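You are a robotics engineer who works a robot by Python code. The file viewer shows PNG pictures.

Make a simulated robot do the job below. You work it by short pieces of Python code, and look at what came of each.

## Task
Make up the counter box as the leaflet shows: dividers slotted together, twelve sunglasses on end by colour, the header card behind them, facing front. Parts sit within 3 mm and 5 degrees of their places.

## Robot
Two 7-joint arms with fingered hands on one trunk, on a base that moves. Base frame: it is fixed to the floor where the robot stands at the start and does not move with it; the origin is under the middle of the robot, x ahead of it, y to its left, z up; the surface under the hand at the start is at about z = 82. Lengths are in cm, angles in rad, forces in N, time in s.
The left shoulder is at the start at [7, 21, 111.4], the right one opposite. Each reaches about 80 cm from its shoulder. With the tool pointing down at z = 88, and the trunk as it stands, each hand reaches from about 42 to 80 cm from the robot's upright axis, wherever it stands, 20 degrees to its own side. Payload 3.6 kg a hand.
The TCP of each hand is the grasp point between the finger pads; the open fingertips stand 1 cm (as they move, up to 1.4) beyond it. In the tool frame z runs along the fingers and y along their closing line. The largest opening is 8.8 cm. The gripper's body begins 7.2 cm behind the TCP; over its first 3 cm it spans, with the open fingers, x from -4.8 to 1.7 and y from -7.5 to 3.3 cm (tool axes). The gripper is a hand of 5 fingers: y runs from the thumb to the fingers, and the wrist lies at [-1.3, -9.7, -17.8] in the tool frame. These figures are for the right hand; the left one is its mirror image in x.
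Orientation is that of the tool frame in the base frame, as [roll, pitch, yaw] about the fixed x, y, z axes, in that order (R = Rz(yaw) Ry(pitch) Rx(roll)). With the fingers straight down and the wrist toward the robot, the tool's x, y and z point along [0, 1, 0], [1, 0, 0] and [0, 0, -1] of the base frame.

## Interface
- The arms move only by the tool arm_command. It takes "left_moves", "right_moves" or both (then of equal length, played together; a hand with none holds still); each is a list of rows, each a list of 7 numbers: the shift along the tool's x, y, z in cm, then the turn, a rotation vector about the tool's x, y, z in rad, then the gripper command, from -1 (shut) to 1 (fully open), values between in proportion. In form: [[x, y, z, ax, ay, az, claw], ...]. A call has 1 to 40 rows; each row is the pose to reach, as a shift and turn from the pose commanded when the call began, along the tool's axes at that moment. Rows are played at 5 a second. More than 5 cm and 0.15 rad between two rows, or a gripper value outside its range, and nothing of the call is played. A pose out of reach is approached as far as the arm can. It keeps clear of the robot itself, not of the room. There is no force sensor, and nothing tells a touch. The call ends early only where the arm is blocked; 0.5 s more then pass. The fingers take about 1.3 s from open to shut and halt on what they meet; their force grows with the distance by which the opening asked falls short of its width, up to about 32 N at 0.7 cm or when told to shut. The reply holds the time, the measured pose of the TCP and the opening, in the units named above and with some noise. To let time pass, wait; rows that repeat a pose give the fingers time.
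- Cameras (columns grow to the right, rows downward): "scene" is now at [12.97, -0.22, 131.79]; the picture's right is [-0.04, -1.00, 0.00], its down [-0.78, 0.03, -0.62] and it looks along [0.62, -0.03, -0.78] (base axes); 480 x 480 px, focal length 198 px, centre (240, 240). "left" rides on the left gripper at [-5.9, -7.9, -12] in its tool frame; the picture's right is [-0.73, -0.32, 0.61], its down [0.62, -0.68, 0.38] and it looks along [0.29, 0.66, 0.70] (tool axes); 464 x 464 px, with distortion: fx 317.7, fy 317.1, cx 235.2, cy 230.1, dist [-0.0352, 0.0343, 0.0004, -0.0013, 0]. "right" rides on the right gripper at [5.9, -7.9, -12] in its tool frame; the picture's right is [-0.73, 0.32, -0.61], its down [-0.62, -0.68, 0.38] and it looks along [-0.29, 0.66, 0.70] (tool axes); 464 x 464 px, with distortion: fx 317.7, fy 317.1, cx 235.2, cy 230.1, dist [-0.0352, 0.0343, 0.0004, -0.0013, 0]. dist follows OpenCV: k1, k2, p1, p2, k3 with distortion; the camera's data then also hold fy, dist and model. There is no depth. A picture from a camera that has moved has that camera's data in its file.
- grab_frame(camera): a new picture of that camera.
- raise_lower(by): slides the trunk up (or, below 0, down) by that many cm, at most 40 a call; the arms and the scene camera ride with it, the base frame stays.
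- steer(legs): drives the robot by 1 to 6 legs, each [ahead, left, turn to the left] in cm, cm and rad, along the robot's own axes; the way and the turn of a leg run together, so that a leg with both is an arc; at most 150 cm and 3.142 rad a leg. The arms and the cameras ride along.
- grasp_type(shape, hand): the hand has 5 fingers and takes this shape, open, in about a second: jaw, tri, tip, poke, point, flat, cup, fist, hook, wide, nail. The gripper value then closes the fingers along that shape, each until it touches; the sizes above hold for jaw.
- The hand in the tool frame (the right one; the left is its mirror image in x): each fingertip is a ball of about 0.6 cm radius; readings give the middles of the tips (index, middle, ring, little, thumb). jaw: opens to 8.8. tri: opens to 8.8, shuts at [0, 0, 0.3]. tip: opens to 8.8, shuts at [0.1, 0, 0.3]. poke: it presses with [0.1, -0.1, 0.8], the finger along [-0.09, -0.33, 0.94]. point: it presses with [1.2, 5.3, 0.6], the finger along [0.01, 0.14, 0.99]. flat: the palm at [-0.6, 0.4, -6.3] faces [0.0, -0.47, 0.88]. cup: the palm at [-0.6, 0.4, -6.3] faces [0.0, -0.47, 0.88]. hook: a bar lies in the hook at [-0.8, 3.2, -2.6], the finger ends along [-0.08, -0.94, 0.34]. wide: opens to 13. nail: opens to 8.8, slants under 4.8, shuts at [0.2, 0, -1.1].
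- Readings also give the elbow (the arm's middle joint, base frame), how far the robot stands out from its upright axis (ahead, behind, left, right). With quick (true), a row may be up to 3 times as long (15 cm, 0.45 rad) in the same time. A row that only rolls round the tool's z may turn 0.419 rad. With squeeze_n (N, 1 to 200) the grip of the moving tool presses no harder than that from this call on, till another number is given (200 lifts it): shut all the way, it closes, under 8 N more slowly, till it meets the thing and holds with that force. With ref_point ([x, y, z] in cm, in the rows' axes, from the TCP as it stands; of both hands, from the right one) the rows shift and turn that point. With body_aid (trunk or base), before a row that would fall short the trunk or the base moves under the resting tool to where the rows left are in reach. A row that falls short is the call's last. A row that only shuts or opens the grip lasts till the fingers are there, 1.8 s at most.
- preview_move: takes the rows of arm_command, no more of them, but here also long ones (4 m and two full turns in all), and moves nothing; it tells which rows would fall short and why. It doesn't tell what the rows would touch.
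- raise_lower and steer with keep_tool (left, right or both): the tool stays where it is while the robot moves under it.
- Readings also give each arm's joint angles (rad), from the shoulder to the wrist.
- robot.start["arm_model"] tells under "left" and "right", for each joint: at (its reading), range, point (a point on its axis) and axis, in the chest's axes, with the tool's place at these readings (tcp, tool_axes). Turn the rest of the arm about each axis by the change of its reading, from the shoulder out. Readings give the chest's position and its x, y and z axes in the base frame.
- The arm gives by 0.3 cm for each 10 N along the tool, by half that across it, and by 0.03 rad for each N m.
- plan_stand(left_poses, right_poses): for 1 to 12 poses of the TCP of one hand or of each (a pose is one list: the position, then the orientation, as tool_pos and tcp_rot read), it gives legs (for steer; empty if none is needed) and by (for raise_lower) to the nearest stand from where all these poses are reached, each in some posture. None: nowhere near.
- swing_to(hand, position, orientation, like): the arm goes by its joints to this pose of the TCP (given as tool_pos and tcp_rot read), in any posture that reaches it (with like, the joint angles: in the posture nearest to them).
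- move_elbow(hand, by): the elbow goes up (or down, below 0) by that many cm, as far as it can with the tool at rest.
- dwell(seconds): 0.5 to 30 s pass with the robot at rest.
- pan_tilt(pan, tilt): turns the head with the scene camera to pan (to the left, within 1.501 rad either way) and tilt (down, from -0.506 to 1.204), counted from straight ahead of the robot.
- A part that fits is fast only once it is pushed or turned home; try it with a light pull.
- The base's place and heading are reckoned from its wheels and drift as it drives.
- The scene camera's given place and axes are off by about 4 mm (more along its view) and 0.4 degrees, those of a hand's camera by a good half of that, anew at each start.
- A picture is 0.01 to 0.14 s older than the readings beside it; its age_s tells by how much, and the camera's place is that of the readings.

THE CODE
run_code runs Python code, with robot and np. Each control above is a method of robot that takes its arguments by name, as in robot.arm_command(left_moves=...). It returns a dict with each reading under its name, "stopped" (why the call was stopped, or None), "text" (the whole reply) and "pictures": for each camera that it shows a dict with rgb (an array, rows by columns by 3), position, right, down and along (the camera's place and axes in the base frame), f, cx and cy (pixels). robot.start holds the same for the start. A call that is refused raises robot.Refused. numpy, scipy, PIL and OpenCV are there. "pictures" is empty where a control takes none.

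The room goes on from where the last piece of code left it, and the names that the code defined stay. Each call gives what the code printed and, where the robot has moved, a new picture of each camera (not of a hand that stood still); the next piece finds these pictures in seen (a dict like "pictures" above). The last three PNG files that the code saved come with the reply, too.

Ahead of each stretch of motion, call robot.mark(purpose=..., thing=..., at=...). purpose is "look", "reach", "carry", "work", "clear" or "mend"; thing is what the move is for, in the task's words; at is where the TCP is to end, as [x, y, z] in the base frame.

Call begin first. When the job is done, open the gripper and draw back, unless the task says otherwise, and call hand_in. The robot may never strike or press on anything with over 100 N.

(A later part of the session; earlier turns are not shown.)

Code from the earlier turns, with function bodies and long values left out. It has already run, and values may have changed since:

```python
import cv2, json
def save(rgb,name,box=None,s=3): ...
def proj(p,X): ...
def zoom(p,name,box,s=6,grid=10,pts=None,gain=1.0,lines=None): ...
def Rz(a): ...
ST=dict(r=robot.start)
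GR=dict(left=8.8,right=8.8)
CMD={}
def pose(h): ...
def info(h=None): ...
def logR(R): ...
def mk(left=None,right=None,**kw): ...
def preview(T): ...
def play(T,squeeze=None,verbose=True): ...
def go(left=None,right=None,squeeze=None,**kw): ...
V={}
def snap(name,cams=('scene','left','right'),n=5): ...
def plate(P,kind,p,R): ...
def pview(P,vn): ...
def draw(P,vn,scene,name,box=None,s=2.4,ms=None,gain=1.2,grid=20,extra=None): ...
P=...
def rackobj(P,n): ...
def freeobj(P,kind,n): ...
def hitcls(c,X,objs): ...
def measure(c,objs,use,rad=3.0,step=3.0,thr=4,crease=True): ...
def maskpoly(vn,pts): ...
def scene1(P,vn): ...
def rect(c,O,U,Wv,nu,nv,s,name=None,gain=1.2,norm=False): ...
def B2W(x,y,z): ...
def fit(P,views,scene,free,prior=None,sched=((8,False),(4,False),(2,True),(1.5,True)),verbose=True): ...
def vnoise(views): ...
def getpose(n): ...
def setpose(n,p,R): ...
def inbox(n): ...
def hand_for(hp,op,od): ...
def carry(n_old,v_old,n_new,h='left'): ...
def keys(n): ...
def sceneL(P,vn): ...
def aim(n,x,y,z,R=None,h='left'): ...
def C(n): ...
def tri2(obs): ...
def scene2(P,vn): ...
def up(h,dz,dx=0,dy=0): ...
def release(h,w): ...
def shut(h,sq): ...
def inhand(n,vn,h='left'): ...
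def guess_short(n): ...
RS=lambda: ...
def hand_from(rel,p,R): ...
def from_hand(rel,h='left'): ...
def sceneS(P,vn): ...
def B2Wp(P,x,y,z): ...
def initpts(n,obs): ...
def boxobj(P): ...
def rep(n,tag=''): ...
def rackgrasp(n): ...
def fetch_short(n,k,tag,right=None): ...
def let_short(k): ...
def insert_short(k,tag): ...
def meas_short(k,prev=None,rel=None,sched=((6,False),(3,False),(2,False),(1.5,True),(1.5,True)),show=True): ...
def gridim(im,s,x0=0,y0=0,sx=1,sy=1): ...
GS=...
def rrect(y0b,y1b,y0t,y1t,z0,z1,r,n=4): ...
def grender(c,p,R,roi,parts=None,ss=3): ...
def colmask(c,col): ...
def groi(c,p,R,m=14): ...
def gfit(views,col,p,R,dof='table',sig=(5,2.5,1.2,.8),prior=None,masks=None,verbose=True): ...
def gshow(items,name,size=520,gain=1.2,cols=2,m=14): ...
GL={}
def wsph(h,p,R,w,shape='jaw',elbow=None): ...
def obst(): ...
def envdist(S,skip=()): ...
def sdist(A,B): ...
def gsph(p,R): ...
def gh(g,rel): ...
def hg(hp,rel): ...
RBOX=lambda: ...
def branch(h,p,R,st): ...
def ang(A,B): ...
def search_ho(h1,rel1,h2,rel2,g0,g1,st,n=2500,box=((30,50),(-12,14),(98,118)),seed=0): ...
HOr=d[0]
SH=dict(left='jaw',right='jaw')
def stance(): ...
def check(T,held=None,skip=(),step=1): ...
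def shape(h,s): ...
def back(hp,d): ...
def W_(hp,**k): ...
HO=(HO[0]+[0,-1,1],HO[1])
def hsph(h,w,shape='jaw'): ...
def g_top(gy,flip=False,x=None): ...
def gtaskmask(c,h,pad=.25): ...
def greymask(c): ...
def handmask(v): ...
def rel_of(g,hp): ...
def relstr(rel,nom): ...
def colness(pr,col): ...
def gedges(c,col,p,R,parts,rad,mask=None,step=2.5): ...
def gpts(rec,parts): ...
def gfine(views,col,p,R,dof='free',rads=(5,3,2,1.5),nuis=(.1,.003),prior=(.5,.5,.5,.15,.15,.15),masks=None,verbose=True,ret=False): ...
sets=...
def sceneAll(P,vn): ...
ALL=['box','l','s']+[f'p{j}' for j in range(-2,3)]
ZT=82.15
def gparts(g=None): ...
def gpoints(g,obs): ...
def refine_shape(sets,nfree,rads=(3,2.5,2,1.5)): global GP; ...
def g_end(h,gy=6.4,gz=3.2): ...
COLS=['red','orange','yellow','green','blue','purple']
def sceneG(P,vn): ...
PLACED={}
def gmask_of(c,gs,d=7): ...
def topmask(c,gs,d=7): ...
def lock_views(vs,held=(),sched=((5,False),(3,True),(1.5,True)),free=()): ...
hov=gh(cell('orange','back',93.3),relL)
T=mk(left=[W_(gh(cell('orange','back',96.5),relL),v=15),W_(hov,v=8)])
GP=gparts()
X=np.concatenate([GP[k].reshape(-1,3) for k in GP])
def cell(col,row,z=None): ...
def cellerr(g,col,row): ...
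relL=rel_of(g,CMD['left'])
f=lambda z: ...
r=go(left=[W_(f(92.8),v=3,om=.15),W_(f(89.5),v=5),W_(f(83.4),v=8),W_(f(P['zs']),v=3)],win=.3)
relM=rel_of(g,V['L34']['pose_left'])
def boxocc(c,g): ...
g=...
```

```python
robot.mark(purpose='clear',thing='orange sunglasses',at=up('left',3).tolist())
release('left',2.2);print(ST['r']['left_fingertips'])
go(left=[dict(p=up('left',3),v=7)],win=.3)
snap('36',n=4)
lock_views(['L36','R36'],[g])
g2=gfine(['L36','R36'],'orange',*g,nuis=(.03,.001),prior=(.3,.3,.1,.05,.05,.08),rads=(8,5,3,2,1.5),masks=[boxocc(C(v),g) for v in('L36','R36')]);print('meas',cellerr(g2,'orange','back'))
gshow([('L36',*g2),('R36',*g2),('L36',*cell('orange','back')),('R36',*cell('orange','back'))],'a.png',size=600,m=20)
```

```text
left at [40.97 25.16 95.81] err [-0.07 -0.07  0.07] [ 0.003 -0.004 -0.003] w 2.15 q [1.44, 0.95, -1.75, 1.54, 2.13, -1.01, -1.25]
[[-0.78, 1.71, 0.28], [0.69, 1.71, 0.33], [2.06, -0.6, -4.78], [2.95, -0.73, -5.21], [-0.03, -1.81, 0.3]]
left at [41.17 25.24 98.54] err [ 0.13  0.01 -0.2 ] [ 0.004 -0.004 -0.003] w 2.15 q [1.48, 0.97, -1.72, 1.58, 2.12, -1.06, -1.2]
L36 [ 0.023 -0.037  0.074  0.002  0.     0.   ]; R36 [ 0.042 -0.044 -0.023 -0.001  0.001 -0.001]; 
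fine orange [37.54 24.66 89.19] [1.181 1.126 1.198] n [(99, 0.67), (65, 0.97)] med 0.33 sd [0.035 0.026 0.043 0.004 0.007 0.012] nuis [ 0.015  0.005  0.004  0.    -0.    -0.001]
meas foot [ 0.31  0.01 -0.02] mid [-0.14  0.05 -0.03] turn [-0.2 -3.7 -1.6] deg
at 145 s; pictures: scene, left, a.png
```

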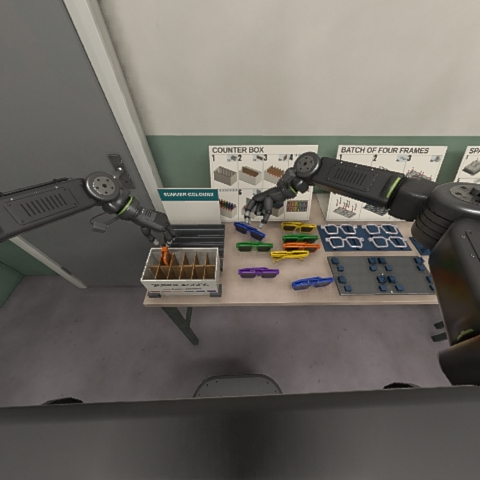

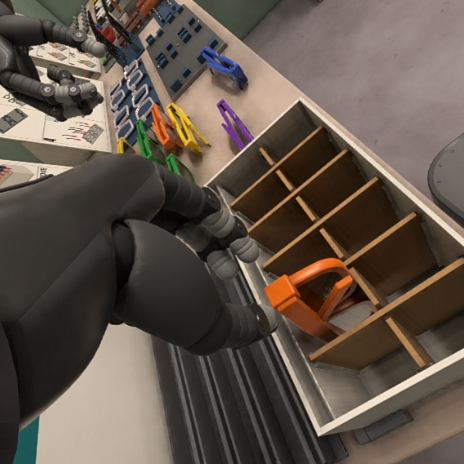

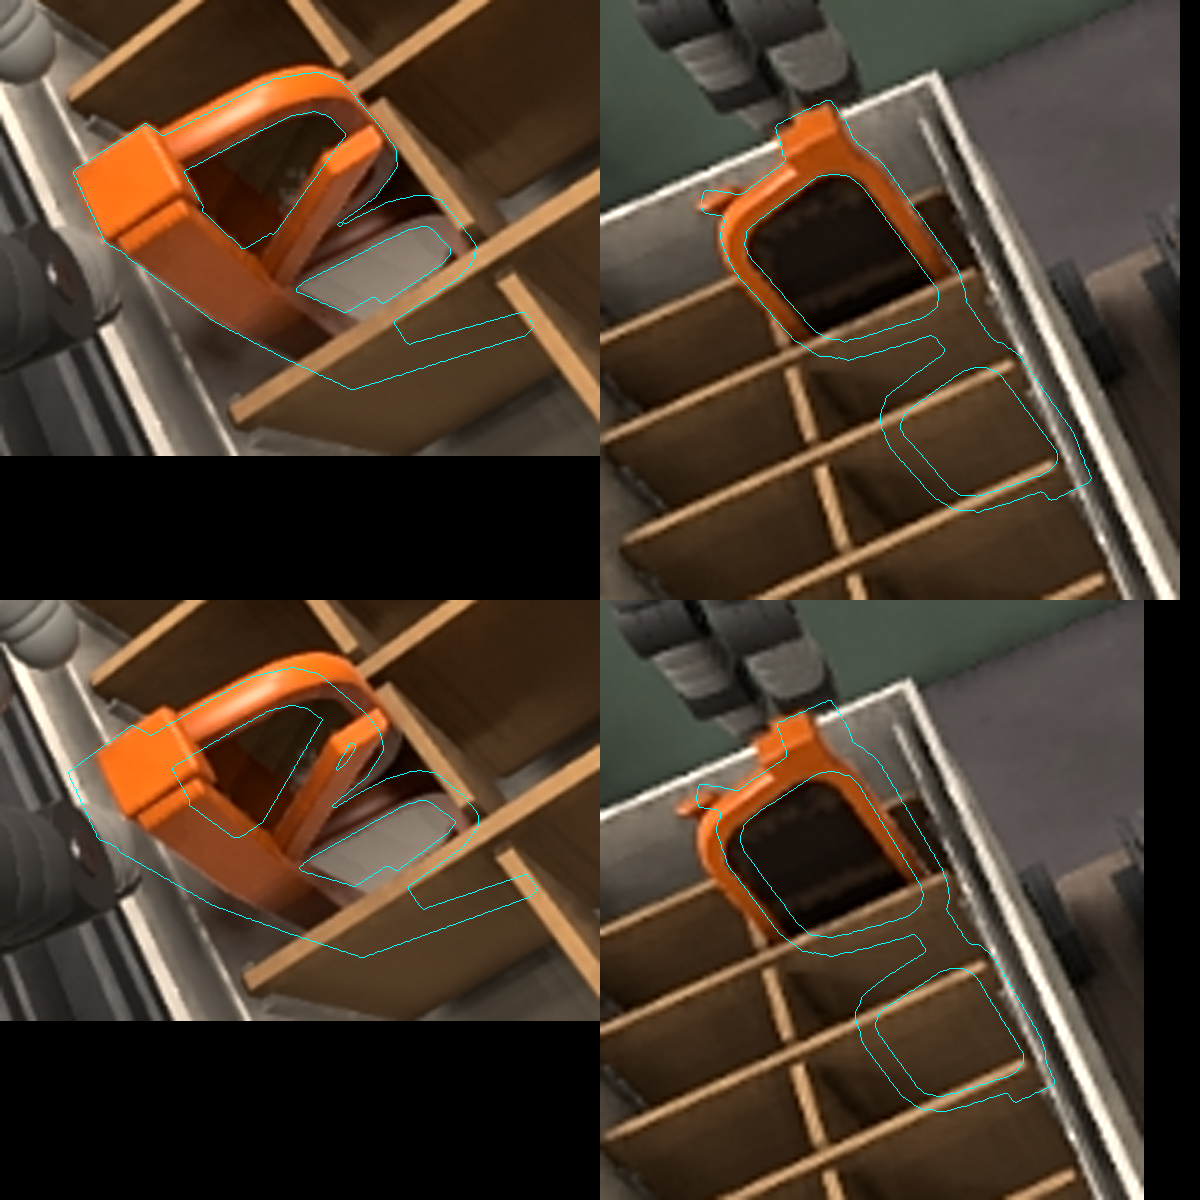

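```python
PLACED['orange','back']=g2
def rawC(v): 
    Q={k:(0 if k.startswith(v+'_') else x) for k,x in P.items()};return pview(Q,v)
def camhand(v,h):
    """hand pose that goes with the (corrected) camera pose of view v"""
    c=C(v);c0=rawC(v);A=np.c_[c['right'],c['down'],c['along']];B=np.c_[c0['right'],c0['down'],c0['along']];Q=A@B.T
    p,R=V[v]['pose_'+h];return c['position']+Q@(p-c0['position']),Q@R
def foot(rel): 
    g=hg((np.zeros(3),rel[1]*0+g_end('left')[1]),rel);return (g[0]+g[1]@[1.2,-6.94,2.2]+g_end('left')[0]-[1.2,-6.94,2.2]).round(2)
g34=sets[0][2];rel34=rel_of(g34,camhand('L34','left'));print('two views 34',relstr(rel34,g_end('left')),foot(rel34))
for v in('L33','L34','L35'):
    for pr in((.1,.1,.1,.05,.05,.05),):
        hp=camhand(v,'left');g0=hg(hp,g_end('left'));gg=gfine([v],'orange',*g0,prior=pr,rads=(6,4,3,2,1.5),verbose=False,masks=[boxocc(C(v),g0)] if v=='L35' else None);rel=rel_of(gg,hp);print(v,relstr(rel,g_end('left')),foot(rel))
g33=gfine(['L33','R33'],'orange',*hg(camhand('L33','left'),rel34));rel=rel_of(g33,camhand('L33','left'));print('two views 33',relstr(rel,g_end('left')),foot(rel))
a_=V['L33']['rgb'][230:360,215:405];b_=V['L34']['rgb'][230:360,215:405]
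save(np.concatenate([a_,b_,(a_+b_)/2],0),'a.png',None,3.2)
```

```text
two views 34 [0.91 6.36 3.46] turn [0.023 0.005 0.012] [-0.25  0.01  0.05]
L33 [0.89 6.37 3.29] turn [-0.009  0.006  0.007] [-0.16  0.04 -0.21]
L34 [0.9  6.36 3.45] turn [0.021 0.014 0.014] [-0.26  0.02  0.04]
L35 [1.09 6.43 3.11] turn [-0.02   0.025 -0.051] [ 0.43  0.02 -0.17]
fine orange [38.62 -0.58 98.5 ] [0.649 0.596 0.653] n [(224, 0.74), (237, 0.91)] med 0.25 sd [0.014 0.052 0.025 0.003 0.003 0.004] nuis [-0.127  0.054 -0.167  0.     0.001  0.001]
two views 33 [0.87 6.35 3.29] turn [-0.009  0.002  0.009] [-0.16  0.06 -0.21]
at 145 s; pictures: a.png
```

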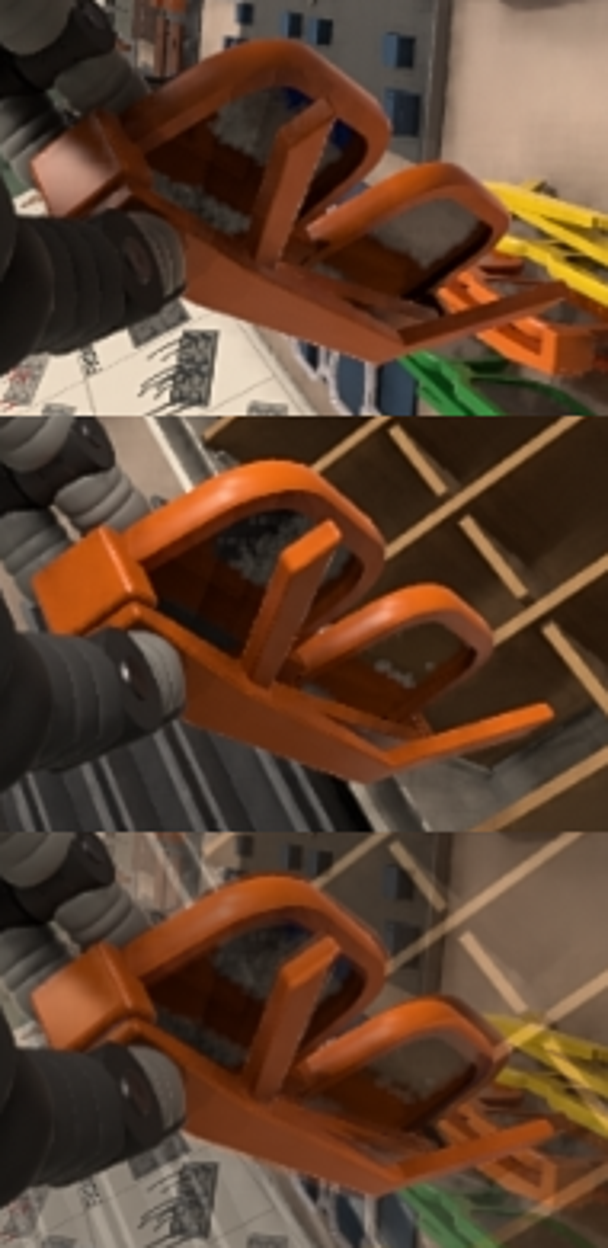

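```python
for n,col,vs in [('purpleA','purple',['R29','R2','R27','L28']),('greenA','green',['R29','R2','L7','L9']),('blueA','blue',['R29','L7','L9']),('yellowB','yellow',['R27','L28','L31','R1']),('orangeB','orange',['L28','R27','R1','R0']),
   ('greenB','green',['L28','L31','R0','R1']),('yellowA','yellow',['L28','L31','R0','R1']),('blueB','blue',['L28','L31','L34','L18','R29']),('redA','red',['L2','L0','R1']),('purpleB','purple',['L2'])]:
    p,R=gfine(vs,col,GL[n][0]*[1,1,0]+[0,0,ZT],Rz(logR(GL[n][1])[2]),'table',verbose=False);GL[n]=(p*[1,1,0]+[0,0,ZT],Rz(np.arctan2(R[1,0],R[0,0])));print(n,p.round(2),round(np.arctan2(R[1,0],R[0,0]),3))
NO=[36]
def tag(): NO[0]+=1;return str(NO[0])
def job(name,row,gy=0,flip=False,ho=None): return dict(name=name,col=name[:-1],row=row,rel=g_top(gy,flip),ho=ho or HO,thing=name[:-1]+' sunglasses')
def hover_wps(j,w=3.2,hi=7):
    gp=gh(GL[j['name']],j['rel']);return [W_(back(gp,hi),w=w),W_(back(gp,3.5),v=10)]
def pre_wp(j,d=3.5): return back(gh(j['ho'],g_end('left')),d)
def look_table(j,t,h='right'):
    v=h[0].upper()+t;n=j['name'];g0=GL[n]
    g=gfit([v],j['col'],*g0,sig=(4,2),verbose=False);g=gfine([v],j['col'],*g,'table');g=(g[0]*[1,1,0]+[0,0,ZT],Rz(np.arctan2(g[1][1,0],g[1][0,0])))
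    print(n,'moved by',(g[0]-g0[0]).round(2),round(logR(g[1]@g0[1].T)[2],3));GL[n]=g;return (v,*g)
nxt=job('yellowA','back')
robot.mark(purpose='reach',thing=nxt['thing'],at=gh(GL['yellowA'],nxt['rel'])[0].tolist())
pw=pre_wp(nxt)
T=mk(right=hover_wps(nxt),left=[dict(p=up('left',3.5),v=12),W_(pw,w=3.0)]);check(T);preview(T);play(T)
t=tag();snap(t,('left','right'),4);it=look_table(nxt,t);gshow([it],'a.png',size=600,cols=1,m=40)
```

```text
purpleA [36.93 -4.14 82.15] -0.025
greenA [48.26 -3.68 82.2 ] -0.035
blueA [56.43 -1.91 82.2 ] -0.555
yellowB [ 45.37 -16.16  82.12] -3.141
orangeB [ 47.15 -21.2   82.11] -0.023
greenB [ 51.46 -21.77  82.13] -0.014
yellowA [ 57.75 -22.36  82.09] -0.122
blueB [ 32.42 -21.81  82.13] 0.106
redA [75.3  23.03 82.14] -0.054
purpleB [72.85 22.3  82.16] 3.02
14 rows {'left env': (1.63, 'boxfill:5', 0), 'left margin': (0.44, '', 3), 'right env': (5.17, 'leaf0:2', 13), 'right margin': (0.41, '', 0), 'hands': (20.44, '', 0)}
14 rows: every row is in reach
left fingertips at the last pose, as now bent (base frame): [[36.4, 4.2, 107.2], [37.4, 3.7, 108.2], [37.9, 7.9, 111.9], [38.4, 8.0, 112.9], [39.3, 6.3, 106.8]]
right fingertips at the last pose, as now bent (base frame): [[61.0, -22.1, 88.9], [60.9, -23.6, 88.9], [58.0, -24.5, 94.0], [57.8, -25.5, 94.5], [56.6, -22.3, 89.0]]
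left at [ 37.94   5.31 107.43] err [-0.    0.04 -0.04] [-0.001  0.     0.001] w 2.79 q [1.25, 0.83, -1.39, 1.84, 2.36, -0.78, -2.0]
right at [ 58.85 -22.46  89.37] err [-0.01  0.03  0.04] [ 0.002  0.    -0.002] w 3.06 q [1.51, 0.57, -2.15, 1.1, 1.14, -0.55, 1.12]
fine yellow [ 57.68 -22.34  82.1 ] [-0.003 -0.008 -0.12 ] n [(292, 0.91)] med 0.28 sd [0.018 0.014 0.039 0.004 0.004 0.003] nuis []
yellowA moved by [-0.07  0.02  0.  ] 0.002
at 148 s; pictures: scene, right, left, a.png
```

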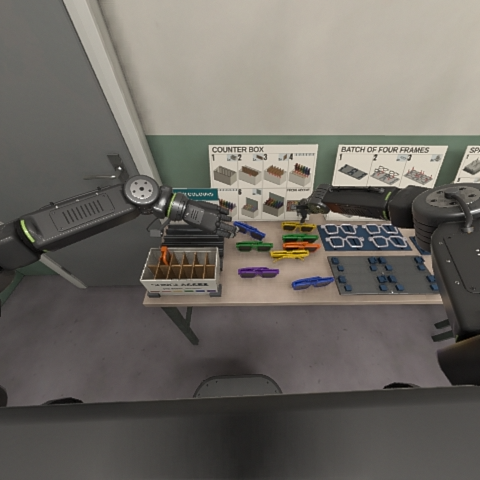

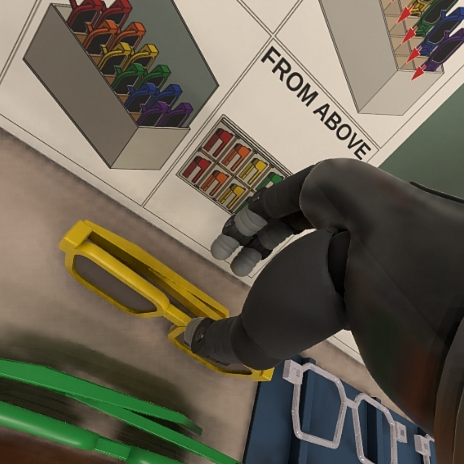

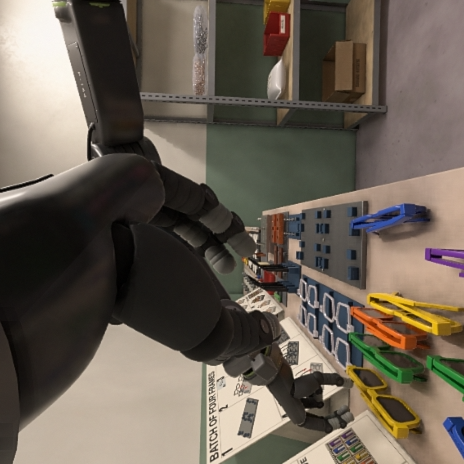

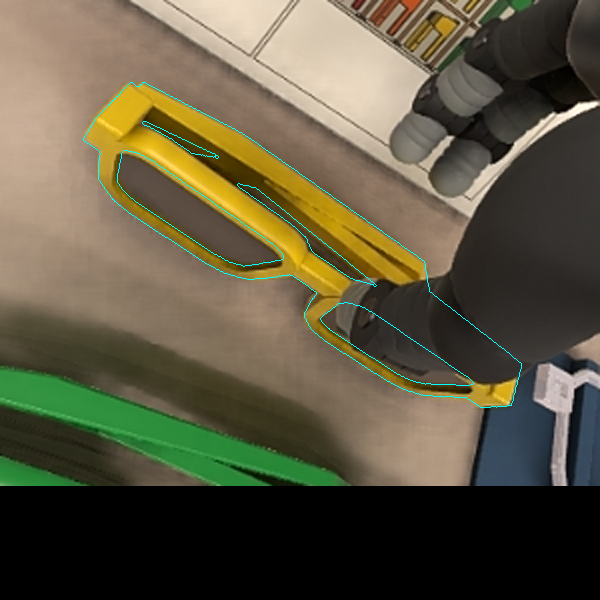

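```python
import inspect
print(info())
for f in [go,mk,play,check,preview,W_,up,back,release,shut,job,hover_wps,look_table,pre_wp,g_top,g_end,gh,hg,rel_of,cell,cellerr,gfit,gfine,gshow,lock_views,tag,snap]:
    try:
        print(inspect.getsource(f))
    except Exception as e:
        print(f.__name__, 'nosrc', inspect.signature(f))
```

```text
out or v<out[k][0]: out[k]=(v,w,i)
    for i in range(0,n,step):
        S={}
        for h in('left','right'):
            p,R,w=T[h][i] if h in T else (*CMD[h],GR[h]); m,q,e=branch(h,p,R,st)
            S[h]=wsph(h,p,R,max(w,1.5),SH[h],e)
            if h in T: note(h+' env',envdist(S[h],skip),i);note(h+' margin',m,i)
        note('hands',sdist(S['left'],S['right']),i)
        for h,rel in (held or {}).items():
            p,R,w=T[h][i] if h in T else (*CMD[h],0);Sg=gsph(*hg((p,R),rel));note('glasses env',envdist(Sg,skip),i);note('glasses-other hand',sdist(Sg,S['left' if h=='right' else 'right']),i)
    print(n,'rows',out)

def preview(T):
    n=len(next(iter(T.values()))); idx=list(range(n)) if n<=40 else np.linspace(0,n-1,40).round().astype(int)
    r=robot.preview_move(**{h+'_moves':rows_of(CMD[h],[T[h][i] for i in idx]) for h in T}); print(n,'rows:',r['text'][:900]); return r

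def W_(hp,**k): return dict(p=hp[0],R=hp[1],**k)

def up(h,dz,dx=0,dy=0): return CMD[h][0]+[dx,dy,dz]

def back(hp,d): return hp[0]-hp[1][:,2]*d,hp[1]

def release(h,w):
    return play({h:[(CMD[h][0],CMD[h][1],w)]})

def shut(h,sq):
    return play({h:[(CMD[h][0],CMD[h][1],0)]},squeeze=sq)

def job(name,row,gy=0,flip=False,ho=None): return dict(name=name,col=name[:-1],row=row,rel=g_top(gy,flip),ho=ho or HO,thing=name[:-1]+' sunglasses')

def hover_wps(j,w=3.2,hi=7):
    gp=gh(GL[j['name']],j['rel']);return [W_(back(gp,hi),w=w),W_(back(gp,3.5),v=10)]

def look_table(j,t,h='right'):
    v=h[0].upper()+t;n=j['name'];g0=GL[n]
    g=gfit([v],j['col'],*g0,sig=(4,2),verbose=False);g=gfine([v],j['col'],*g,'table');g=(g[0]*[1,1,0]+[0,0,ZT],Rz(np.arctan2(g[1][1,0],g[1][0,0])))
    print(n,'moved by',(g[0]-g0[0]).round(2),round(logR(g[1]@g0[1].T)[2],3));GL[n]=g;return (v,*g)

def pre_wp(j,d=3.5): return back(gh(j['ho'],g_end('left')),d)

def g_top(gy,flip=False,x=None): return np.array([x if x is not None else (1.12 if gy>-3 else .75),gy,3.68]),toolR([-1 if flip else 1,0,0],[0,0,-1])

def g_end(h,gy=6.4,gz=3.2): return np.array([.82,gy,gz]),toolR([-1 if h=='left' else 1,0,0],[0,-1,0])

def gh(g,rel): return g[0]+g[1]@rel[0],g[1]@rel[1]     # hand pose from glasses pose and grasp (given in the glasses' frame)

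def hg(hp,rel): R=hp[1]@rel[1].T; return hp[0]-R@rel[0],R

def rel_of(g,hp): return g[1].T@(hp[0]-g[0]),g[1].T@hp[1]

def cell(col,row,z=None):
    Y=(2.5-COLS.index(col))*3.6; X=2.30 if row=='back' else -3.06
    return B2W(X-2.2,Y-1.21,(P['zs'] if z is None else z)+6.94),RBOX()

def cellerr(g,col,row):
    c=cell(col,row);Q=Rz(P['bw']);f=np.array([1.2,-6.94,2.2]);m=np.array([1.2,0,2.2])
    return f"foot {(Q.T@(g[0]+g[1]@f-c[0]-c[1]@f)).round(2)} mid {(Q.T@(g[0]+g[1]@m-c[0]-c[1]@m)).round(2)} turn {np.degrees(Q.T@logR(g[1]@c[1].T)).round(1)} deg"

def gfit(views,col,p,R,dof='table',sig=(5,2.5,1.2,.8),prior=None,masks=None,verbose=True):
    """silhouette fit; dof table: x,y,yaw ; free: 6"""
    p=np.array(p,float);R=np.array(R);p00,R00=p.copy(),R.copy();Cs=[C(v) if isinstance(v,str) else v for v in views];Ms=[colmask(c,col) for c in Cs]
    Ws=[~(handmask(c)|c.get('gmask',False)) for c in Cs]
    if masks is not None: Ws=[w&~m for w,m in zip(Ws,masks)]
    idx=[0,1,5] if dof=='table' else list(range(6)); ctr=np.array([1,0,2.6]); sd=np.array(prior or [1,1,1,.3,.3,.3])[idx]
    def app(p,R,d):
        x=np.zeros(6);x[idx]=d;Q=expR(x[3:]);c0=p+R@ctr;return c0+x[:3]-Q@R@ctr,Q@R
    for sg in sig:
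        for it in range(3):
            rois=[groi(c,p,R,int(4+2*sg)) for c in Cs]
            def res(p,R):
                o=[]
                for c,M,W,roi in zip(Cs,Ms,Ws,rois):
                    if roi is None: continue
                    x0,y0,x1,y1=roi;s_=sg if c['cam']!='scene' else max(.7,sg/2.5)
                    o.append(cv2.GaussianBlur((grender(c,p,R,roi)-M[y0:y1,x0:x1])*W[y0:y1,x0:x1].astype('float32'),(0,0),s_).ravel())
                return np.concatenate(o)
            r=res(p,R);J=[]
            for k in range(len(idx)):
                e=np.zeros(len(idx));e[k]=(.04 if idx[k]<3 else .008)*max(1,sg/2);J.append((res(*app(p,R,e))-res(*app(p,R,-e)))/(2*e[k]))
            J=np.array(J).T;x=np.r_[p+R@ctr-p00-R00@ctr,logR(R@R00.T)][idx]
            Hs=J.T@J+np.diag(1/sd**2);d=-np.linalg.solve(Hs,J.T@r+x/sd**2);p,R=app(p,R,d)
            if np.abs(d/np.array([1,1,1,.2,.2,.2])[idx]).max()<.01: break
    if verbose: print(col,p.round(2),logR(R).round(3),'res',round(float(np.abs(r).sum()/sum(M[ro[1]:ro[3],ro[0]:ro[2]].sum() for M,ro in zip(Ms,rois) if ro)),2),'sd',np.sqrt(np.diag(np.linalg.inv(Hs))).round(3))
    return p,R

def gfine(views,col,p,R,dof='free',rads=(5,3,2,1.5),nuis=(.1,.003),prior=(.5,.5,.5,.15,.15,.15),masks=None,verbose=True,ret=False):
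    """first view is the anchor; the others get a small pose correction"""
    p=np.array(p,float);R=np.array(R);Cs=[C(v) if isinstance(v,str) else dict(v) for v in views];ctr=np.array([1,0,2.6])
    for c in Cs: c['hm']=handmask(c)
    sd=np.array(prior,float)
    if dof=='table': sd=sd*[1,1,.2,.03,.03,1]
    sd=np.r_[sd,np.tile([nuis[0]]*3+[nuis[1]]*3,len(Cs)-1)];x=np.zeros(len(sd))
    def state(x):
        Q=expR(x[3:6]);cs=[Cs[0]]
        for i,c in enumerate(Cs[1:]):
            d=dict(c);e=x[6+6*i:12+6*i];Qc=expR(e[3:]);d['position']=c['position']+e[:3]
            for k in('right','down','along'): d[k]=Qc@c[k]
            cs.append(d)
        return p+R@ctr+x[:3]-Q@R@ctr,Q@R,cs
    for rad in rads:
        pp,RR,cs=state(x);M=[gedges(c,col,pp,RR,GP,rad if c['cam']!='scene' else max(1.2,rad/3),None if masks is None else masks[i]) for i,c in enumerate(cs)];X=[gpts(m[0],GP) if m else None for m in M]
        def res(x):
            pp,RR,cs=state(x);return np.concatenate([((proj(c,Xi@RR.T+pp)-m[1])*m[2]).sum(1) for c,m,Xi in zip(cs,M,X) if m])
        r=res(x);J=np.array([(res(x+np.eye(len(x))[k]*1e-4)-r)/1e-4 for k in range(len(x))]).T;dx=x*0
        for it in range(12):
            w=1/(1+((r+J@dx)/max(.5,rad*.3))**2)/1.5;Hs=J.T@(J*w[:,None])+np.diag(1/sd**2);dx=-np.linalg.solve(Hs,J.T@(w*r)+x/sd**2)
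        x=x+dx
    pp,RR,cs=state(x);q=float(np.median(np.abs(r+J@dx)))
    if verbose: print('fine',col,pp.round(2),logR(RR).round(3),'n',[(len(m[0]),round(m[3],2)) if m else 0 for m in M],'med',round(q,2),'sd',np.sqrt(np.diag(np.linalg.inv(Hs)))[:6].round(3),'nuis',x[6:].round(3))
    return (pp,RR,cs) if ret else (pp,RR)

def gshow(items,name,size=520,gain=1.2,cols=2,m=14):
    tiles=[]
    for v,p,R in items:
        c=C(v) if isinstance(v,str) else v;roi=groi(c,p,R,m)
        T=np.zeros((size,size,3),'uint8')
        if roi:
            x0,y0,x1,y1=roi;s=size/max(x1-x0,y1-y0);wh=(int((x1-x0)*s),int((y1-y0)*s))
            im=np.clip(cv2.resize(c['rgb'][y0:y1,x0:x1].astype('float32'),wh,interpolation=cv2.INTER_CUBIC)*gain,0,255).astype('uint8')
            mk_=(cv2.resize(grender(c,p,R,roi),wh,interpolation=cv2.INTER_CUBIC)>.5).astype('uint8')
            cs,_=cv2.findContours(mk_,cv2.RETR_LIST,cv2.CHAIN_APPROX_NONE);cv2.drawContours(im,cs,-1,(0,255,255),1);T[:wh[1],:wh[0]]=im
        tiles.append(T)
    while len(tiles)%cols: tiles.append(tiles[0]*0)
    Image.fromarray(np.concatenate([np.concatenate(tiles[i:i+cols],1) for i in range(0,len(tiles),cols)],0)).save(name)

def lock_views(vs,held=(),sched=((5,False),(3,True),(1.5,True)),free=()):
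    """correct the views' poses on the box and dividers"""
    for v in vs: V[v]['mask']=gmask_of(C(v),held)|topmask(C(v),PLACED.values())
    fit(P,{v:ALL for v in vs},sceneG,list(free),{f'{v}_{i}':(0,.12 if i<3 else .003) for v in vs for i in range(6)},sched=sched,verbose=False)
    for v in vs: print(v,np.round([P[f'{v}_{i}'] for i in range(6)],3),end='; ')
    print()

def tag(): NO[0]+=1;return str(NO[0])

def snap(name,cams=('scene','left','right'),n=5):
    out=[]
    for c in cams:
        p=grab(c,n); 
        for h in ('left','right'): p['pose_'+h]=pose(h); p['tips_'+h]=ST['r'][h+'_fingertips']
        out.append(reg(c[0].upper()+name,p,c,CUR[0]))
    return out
at 148 s; pictures: none, as the robot has not moved
```

```python
print(info())
```

```text
left [37.94, 5.31, 107.43] [2.758, -0.759, -0.511] w 2.79 q [1.25, 0.83, -1.39, 1.84, 2.36, -0.78, -2.0] elb [20.04, 45.45, 118.55]
right [58.85, -22.46, 89.37] [-3.141, -0.002, 1.447] w 3.06 q [1.51, 0.57, -2.15, 1.1, 1.14, -0.55, 1.12] elb [25.11, -31.41, 122.38]
clock 148.0 chest [-8.44, 3.96, 125.37] [-9.05, 3.81, 0.001]
None
at 148 s; pictures: none, as the robot has not moved
```

```python
print(CMD,GR,SH,HO,HOr,nxt,sep='\n')
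print({k:(v[0].round(2),round(float(np.arctan2(v[1][1,0],v[1][0,0])),3)) for k,v in GL.items()})
print(PLACED)
print(list(V.keys())[-20:])
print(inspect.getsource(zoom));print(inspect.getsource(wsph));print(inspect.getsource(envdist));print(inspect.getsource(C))
snap('37b',('scene',))
zoom('S37b','a.png',(0,0,480,480),2)
zoom('R37','b.png',(0,0,464,464),2)
```

```text
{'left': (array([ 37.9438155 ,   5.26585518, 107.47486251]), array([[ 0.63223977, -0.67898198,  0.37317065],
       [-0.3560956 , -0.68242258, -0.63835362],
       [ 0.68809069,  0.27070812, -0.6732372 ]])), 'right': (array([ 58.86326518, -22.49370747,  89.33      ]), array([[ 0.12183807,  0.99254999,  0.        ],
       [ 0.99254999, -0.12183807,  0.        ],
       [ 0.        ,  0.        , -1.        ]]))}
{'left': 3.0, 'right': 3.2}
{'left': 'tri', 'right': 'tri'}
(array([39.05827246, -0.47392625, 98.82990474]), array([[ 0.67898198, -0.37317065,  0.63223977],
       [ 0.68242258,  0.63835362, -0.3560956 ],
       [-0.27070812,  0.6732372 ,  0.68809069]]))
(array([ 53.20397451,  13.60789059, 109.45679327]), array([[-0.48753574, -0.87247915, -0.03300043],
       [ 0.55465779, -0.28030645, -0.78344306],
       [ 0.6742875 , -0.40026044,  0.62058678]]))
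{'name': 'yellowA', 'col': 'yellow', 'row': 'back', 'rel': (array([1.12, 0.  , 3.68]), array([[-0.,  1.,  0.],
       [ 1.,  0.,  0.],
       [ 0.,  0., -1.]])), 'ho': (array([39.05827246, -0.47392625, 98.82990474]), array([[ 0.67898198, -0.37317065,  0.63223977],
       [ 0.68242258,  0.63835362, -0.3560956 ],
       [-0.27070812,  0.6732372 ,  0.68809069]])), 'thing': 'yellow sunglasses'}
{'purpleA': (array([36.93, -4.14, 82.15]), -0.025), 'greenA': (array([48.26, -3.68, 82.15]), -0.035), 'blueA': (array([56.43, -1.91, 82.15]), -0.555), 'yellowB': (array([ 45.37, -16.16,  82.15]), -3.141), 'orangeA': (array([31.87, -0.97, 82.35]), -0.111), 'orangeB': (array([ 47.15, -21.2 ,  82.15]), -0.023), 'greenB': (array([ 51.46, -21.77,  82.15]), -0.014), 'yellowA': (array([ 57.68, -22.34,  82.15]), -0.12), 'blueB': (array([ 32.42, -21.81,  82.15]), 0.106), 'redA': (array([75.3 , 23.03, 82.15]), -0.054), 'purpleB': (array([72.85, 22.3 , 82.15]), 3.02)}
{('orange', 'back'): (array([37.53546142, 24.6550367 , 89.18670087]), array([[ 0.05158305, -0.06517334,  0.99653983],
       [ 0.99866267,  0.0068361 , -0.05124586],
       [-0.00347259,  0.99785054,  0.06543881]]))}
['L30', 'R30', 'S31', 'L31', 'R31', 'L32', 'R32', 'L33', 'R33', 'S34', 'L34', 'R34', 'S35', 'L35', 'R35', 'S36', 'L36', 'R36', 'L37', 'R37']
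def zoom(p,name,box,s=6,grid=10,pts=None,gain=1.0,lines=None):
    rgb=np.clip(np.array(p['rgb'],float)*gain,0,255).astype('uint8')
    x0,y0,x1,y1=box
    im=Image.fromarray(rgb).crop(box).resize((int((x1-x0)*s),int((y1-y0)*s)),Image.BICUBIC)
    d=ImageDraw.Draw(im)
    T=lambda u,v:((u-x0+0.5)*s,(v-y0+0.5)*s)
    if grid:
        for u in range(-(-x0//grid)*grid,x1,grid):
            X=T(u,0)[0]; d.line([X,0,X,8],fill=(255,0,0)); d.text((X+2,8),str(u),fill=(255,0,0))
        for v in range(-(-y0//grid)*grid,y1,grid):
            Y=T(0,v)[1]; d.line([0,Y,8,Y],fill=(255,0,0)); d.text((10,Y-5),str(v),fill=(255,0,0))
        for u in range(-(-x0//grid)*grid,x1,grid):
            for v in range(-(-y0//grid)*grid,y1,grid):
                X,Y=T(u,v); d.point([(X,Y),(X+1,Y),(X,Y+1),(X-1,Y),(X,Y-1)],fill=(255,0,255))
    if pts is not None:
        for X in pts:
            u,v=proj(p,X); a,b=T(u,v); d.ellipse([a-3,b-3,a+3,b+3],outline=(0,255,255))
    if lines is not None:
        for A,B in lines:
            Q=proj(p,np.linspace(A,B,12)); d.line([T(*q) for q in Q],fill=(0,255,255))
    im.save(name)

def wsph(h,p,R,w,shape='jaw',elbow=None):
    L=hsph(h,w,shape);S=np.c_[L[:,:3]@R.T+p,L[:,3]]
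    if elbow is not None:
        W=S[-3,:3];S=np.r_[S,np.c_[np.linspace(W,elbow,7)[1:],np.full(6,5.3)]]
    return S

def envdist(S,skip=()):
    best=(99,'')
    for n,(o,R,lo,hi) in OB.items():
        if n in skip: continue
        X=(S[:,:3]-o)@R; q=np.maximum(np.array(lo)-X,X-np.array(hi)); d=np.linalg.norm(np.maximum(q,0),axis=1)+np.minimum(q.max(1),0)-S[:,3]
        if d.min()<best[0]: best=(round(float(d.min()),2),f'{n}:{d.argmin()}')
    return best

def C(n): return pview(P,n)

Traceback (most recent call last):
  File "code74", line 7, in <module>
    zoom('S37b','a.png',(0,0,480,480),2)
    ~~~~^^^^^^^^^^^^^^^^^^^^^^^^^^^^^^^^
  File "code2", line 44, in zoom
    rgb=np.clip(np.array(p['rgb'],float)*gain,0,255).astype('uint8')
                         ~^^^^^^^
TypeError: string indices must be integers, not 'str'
at 148 s; pictures: none, as the robot has not moved
```

```python
zoom(C('S37b'),'a.png',(0,0,480,480),2,grid=0)
zoom(C('R37'),'b.png',(0,0,464,464),2,grid=0)
zoom(C('L37'),'c.png',(0,0,464,464),2,grid=0)
```

```text
at 148 s; pictures: a.png, b.png, c.png
```

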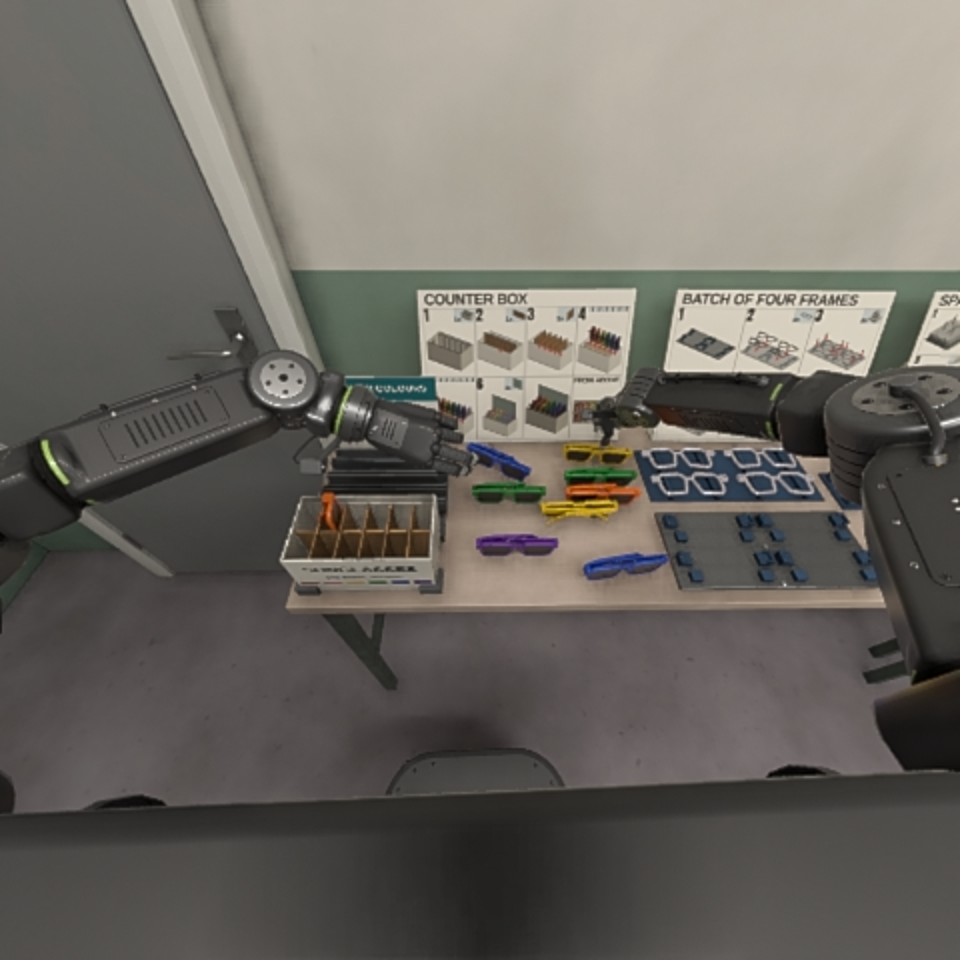

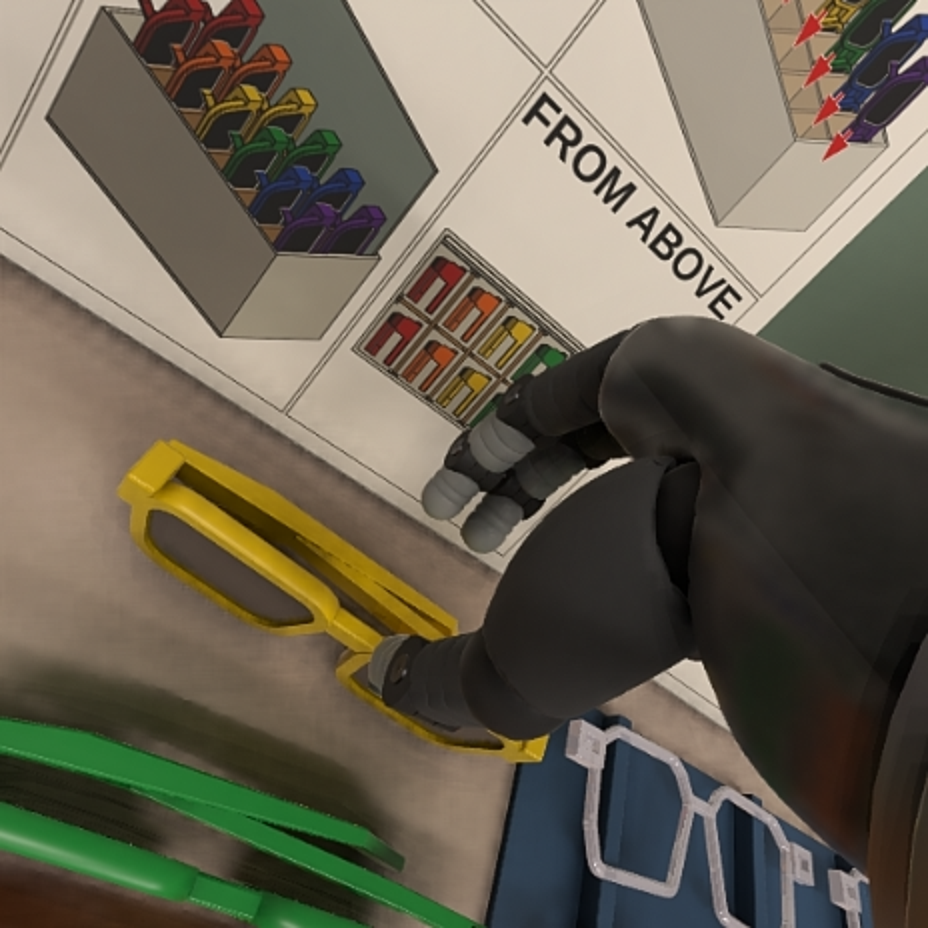

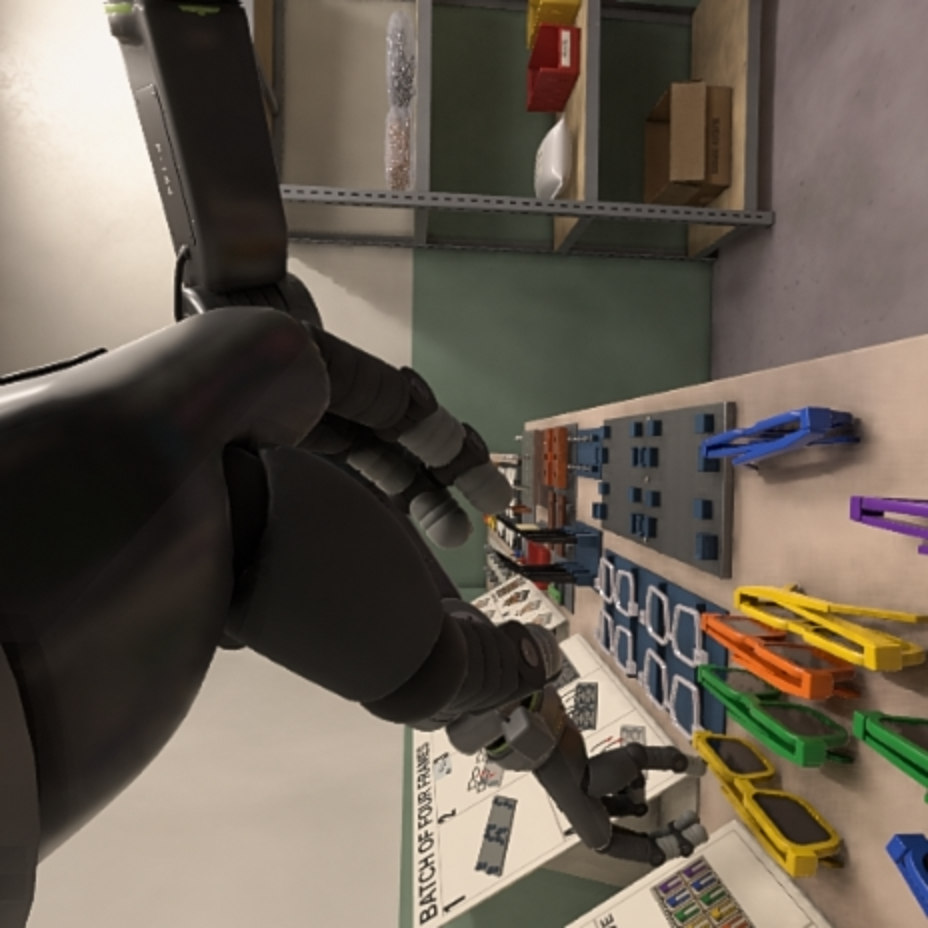

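```python
zoom(C('R37'),'a.png',(170,105,300,225),8,grid=0,gain=1.3)
zoom(C('R37'),'b.png',(20,0,230,180),5,grid=0,gain=1.3)
```

```text
at 148 s; pictures: a.png, b.png
```

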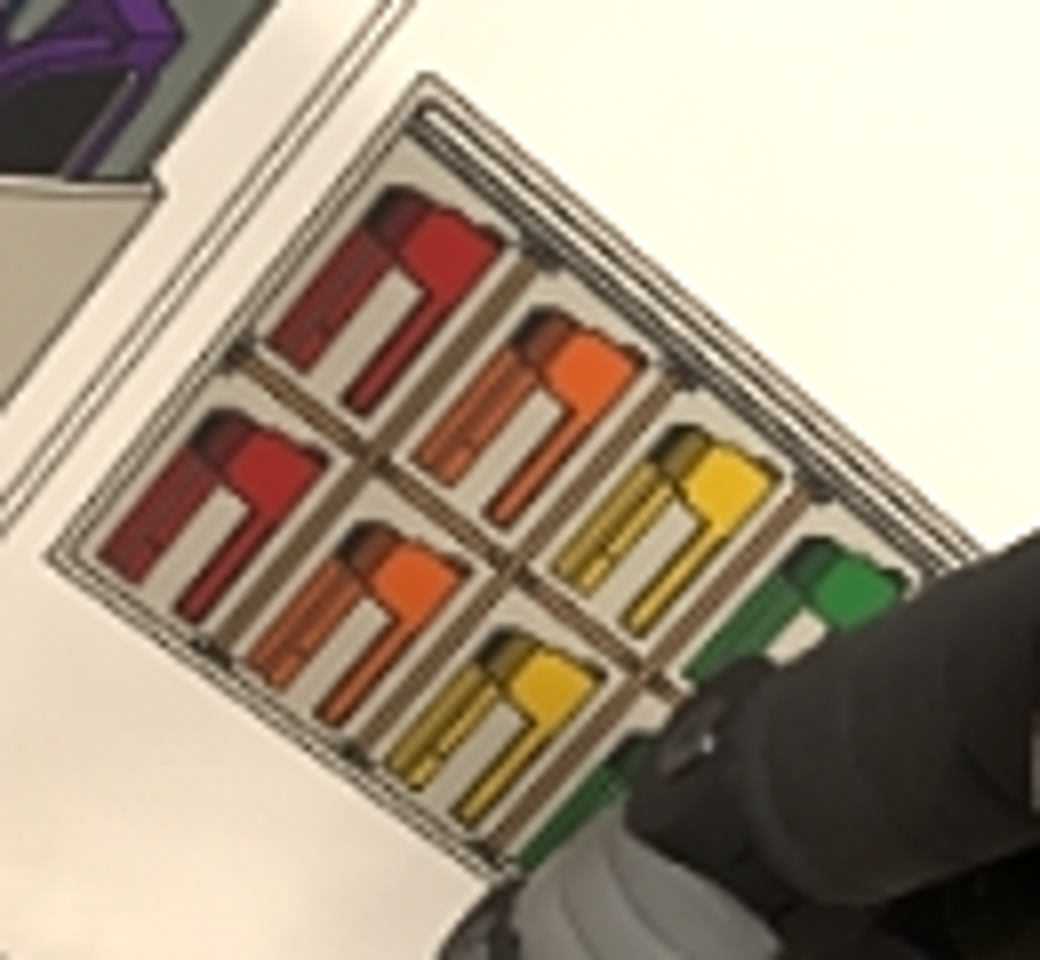

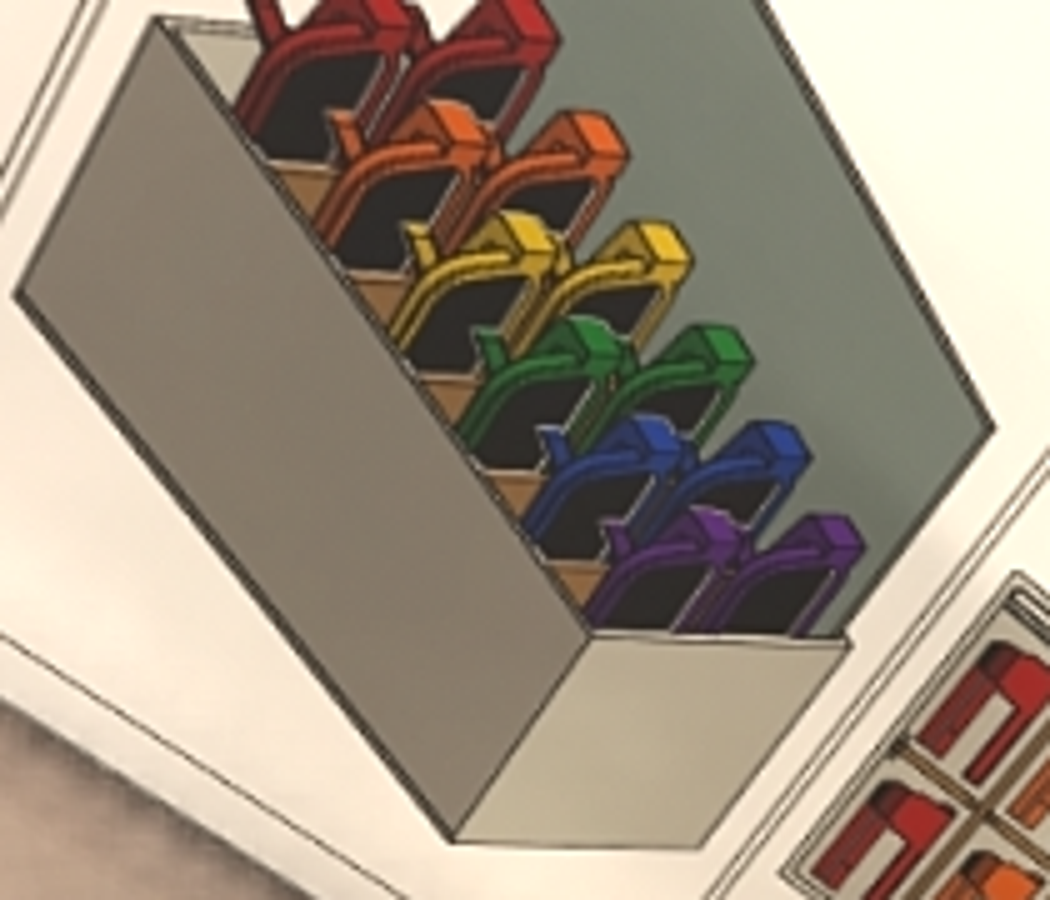

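```python
def pick(j,w=None):
    gp=gh(GL[j['name']],j['rel'])
    robot.mark(purpose='reach',thing=j['thing'],at=gp[0].round(1).tolist())
    go(right=[W_(back(gp,2),v=6,w=w or GR['right']),W_(gp,v=5)],win=.3)
    r=shut('right',8); j['w']=r['right_width']
    if not 1.0<j['w']<2.1: raise RuntimeError('odd width')
def to_ho(j,left_wps=None,dry=False):
    hp=gh(j['ho'],j['rel'])
    T=mk(right=[dict(p=up('right',6.5),R=CMD['right'][1],v=12),W_(hp)],left=left_wps)
    check(T,held={'right':j['rel']},skip=('boxfill',))
    if dry: return T
    robot.mark(purpose='carry',thing=j['thing'],at=hp[0].round(1).tolist())
    play(T)
def look_ho(j):
    t=tag();snap(t,('left','right'));g=hg(pose('right'),j['rel'])
    g1=gfit(['R'+t,'L'+t],j['col'],*g,'free',verbose=False);g2=gfine(['L'+t,'R'+t],j['col'],*g1)
    print('in-hand shift',(g[1].T@(g2[0]-g[0])).round(2),logR(g[1].T@g2[1]).round(3));j['g']=g2
    gshow([('L'+t,*g2),('R'+t,*g2)],'a.png');return g2
j=nxt
pick(j);to_ho(j);look_ho(j)
```

```text
right at [ 58.75 -22.4   85.72] err [-0.04  0.07 -0.11] [ 0.002  0.001 -0.003] w 3.06 q [1.42, 0.52, -2.14, 1.0, 1.12, -0.5, 1.11]
right at [ 58.74 -22.42  85.73] err [-0.05  0.05 -0.1 ] [ 0.002  0.001 -0.004] w 1.72 q [1.42, 0.52, -2.14, 1.0, 1.12, -0.5, 1.12]
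15 rows {'right env': (3.27, 'table:20', 0), 'right margin': (0.47, '', 14), 'hands': (7.65, '', 14), 'glasses env': (0.41, 'table:1', 0), 'glasses-other hand': (2.12, '', 14)}
right at [ 42.    -1.16 101.07] err [-0.15 -0.14  0.01] [ 0.004 -0.     0.003] w 1.73 q [1.44, 0.63, -1.68, 1.39, 2.24, -0.98, 0.04]
fine yellow [38.72 -0.8  98.76] [0.627 0.577 0.606] n [(179, 0.75), (283, 0.95)] med 0.32 sd [0.019 0.065 0.033 0.004 0.003 0.003] nuis [-0.125  0.081 -0.274  0.    -0.001  0.002]
in-hand shift [-0.23 -0.1  -0.12] [ 0.02   0.016 -0.038]
at 154 s; pictures: scene, right, a.png
```

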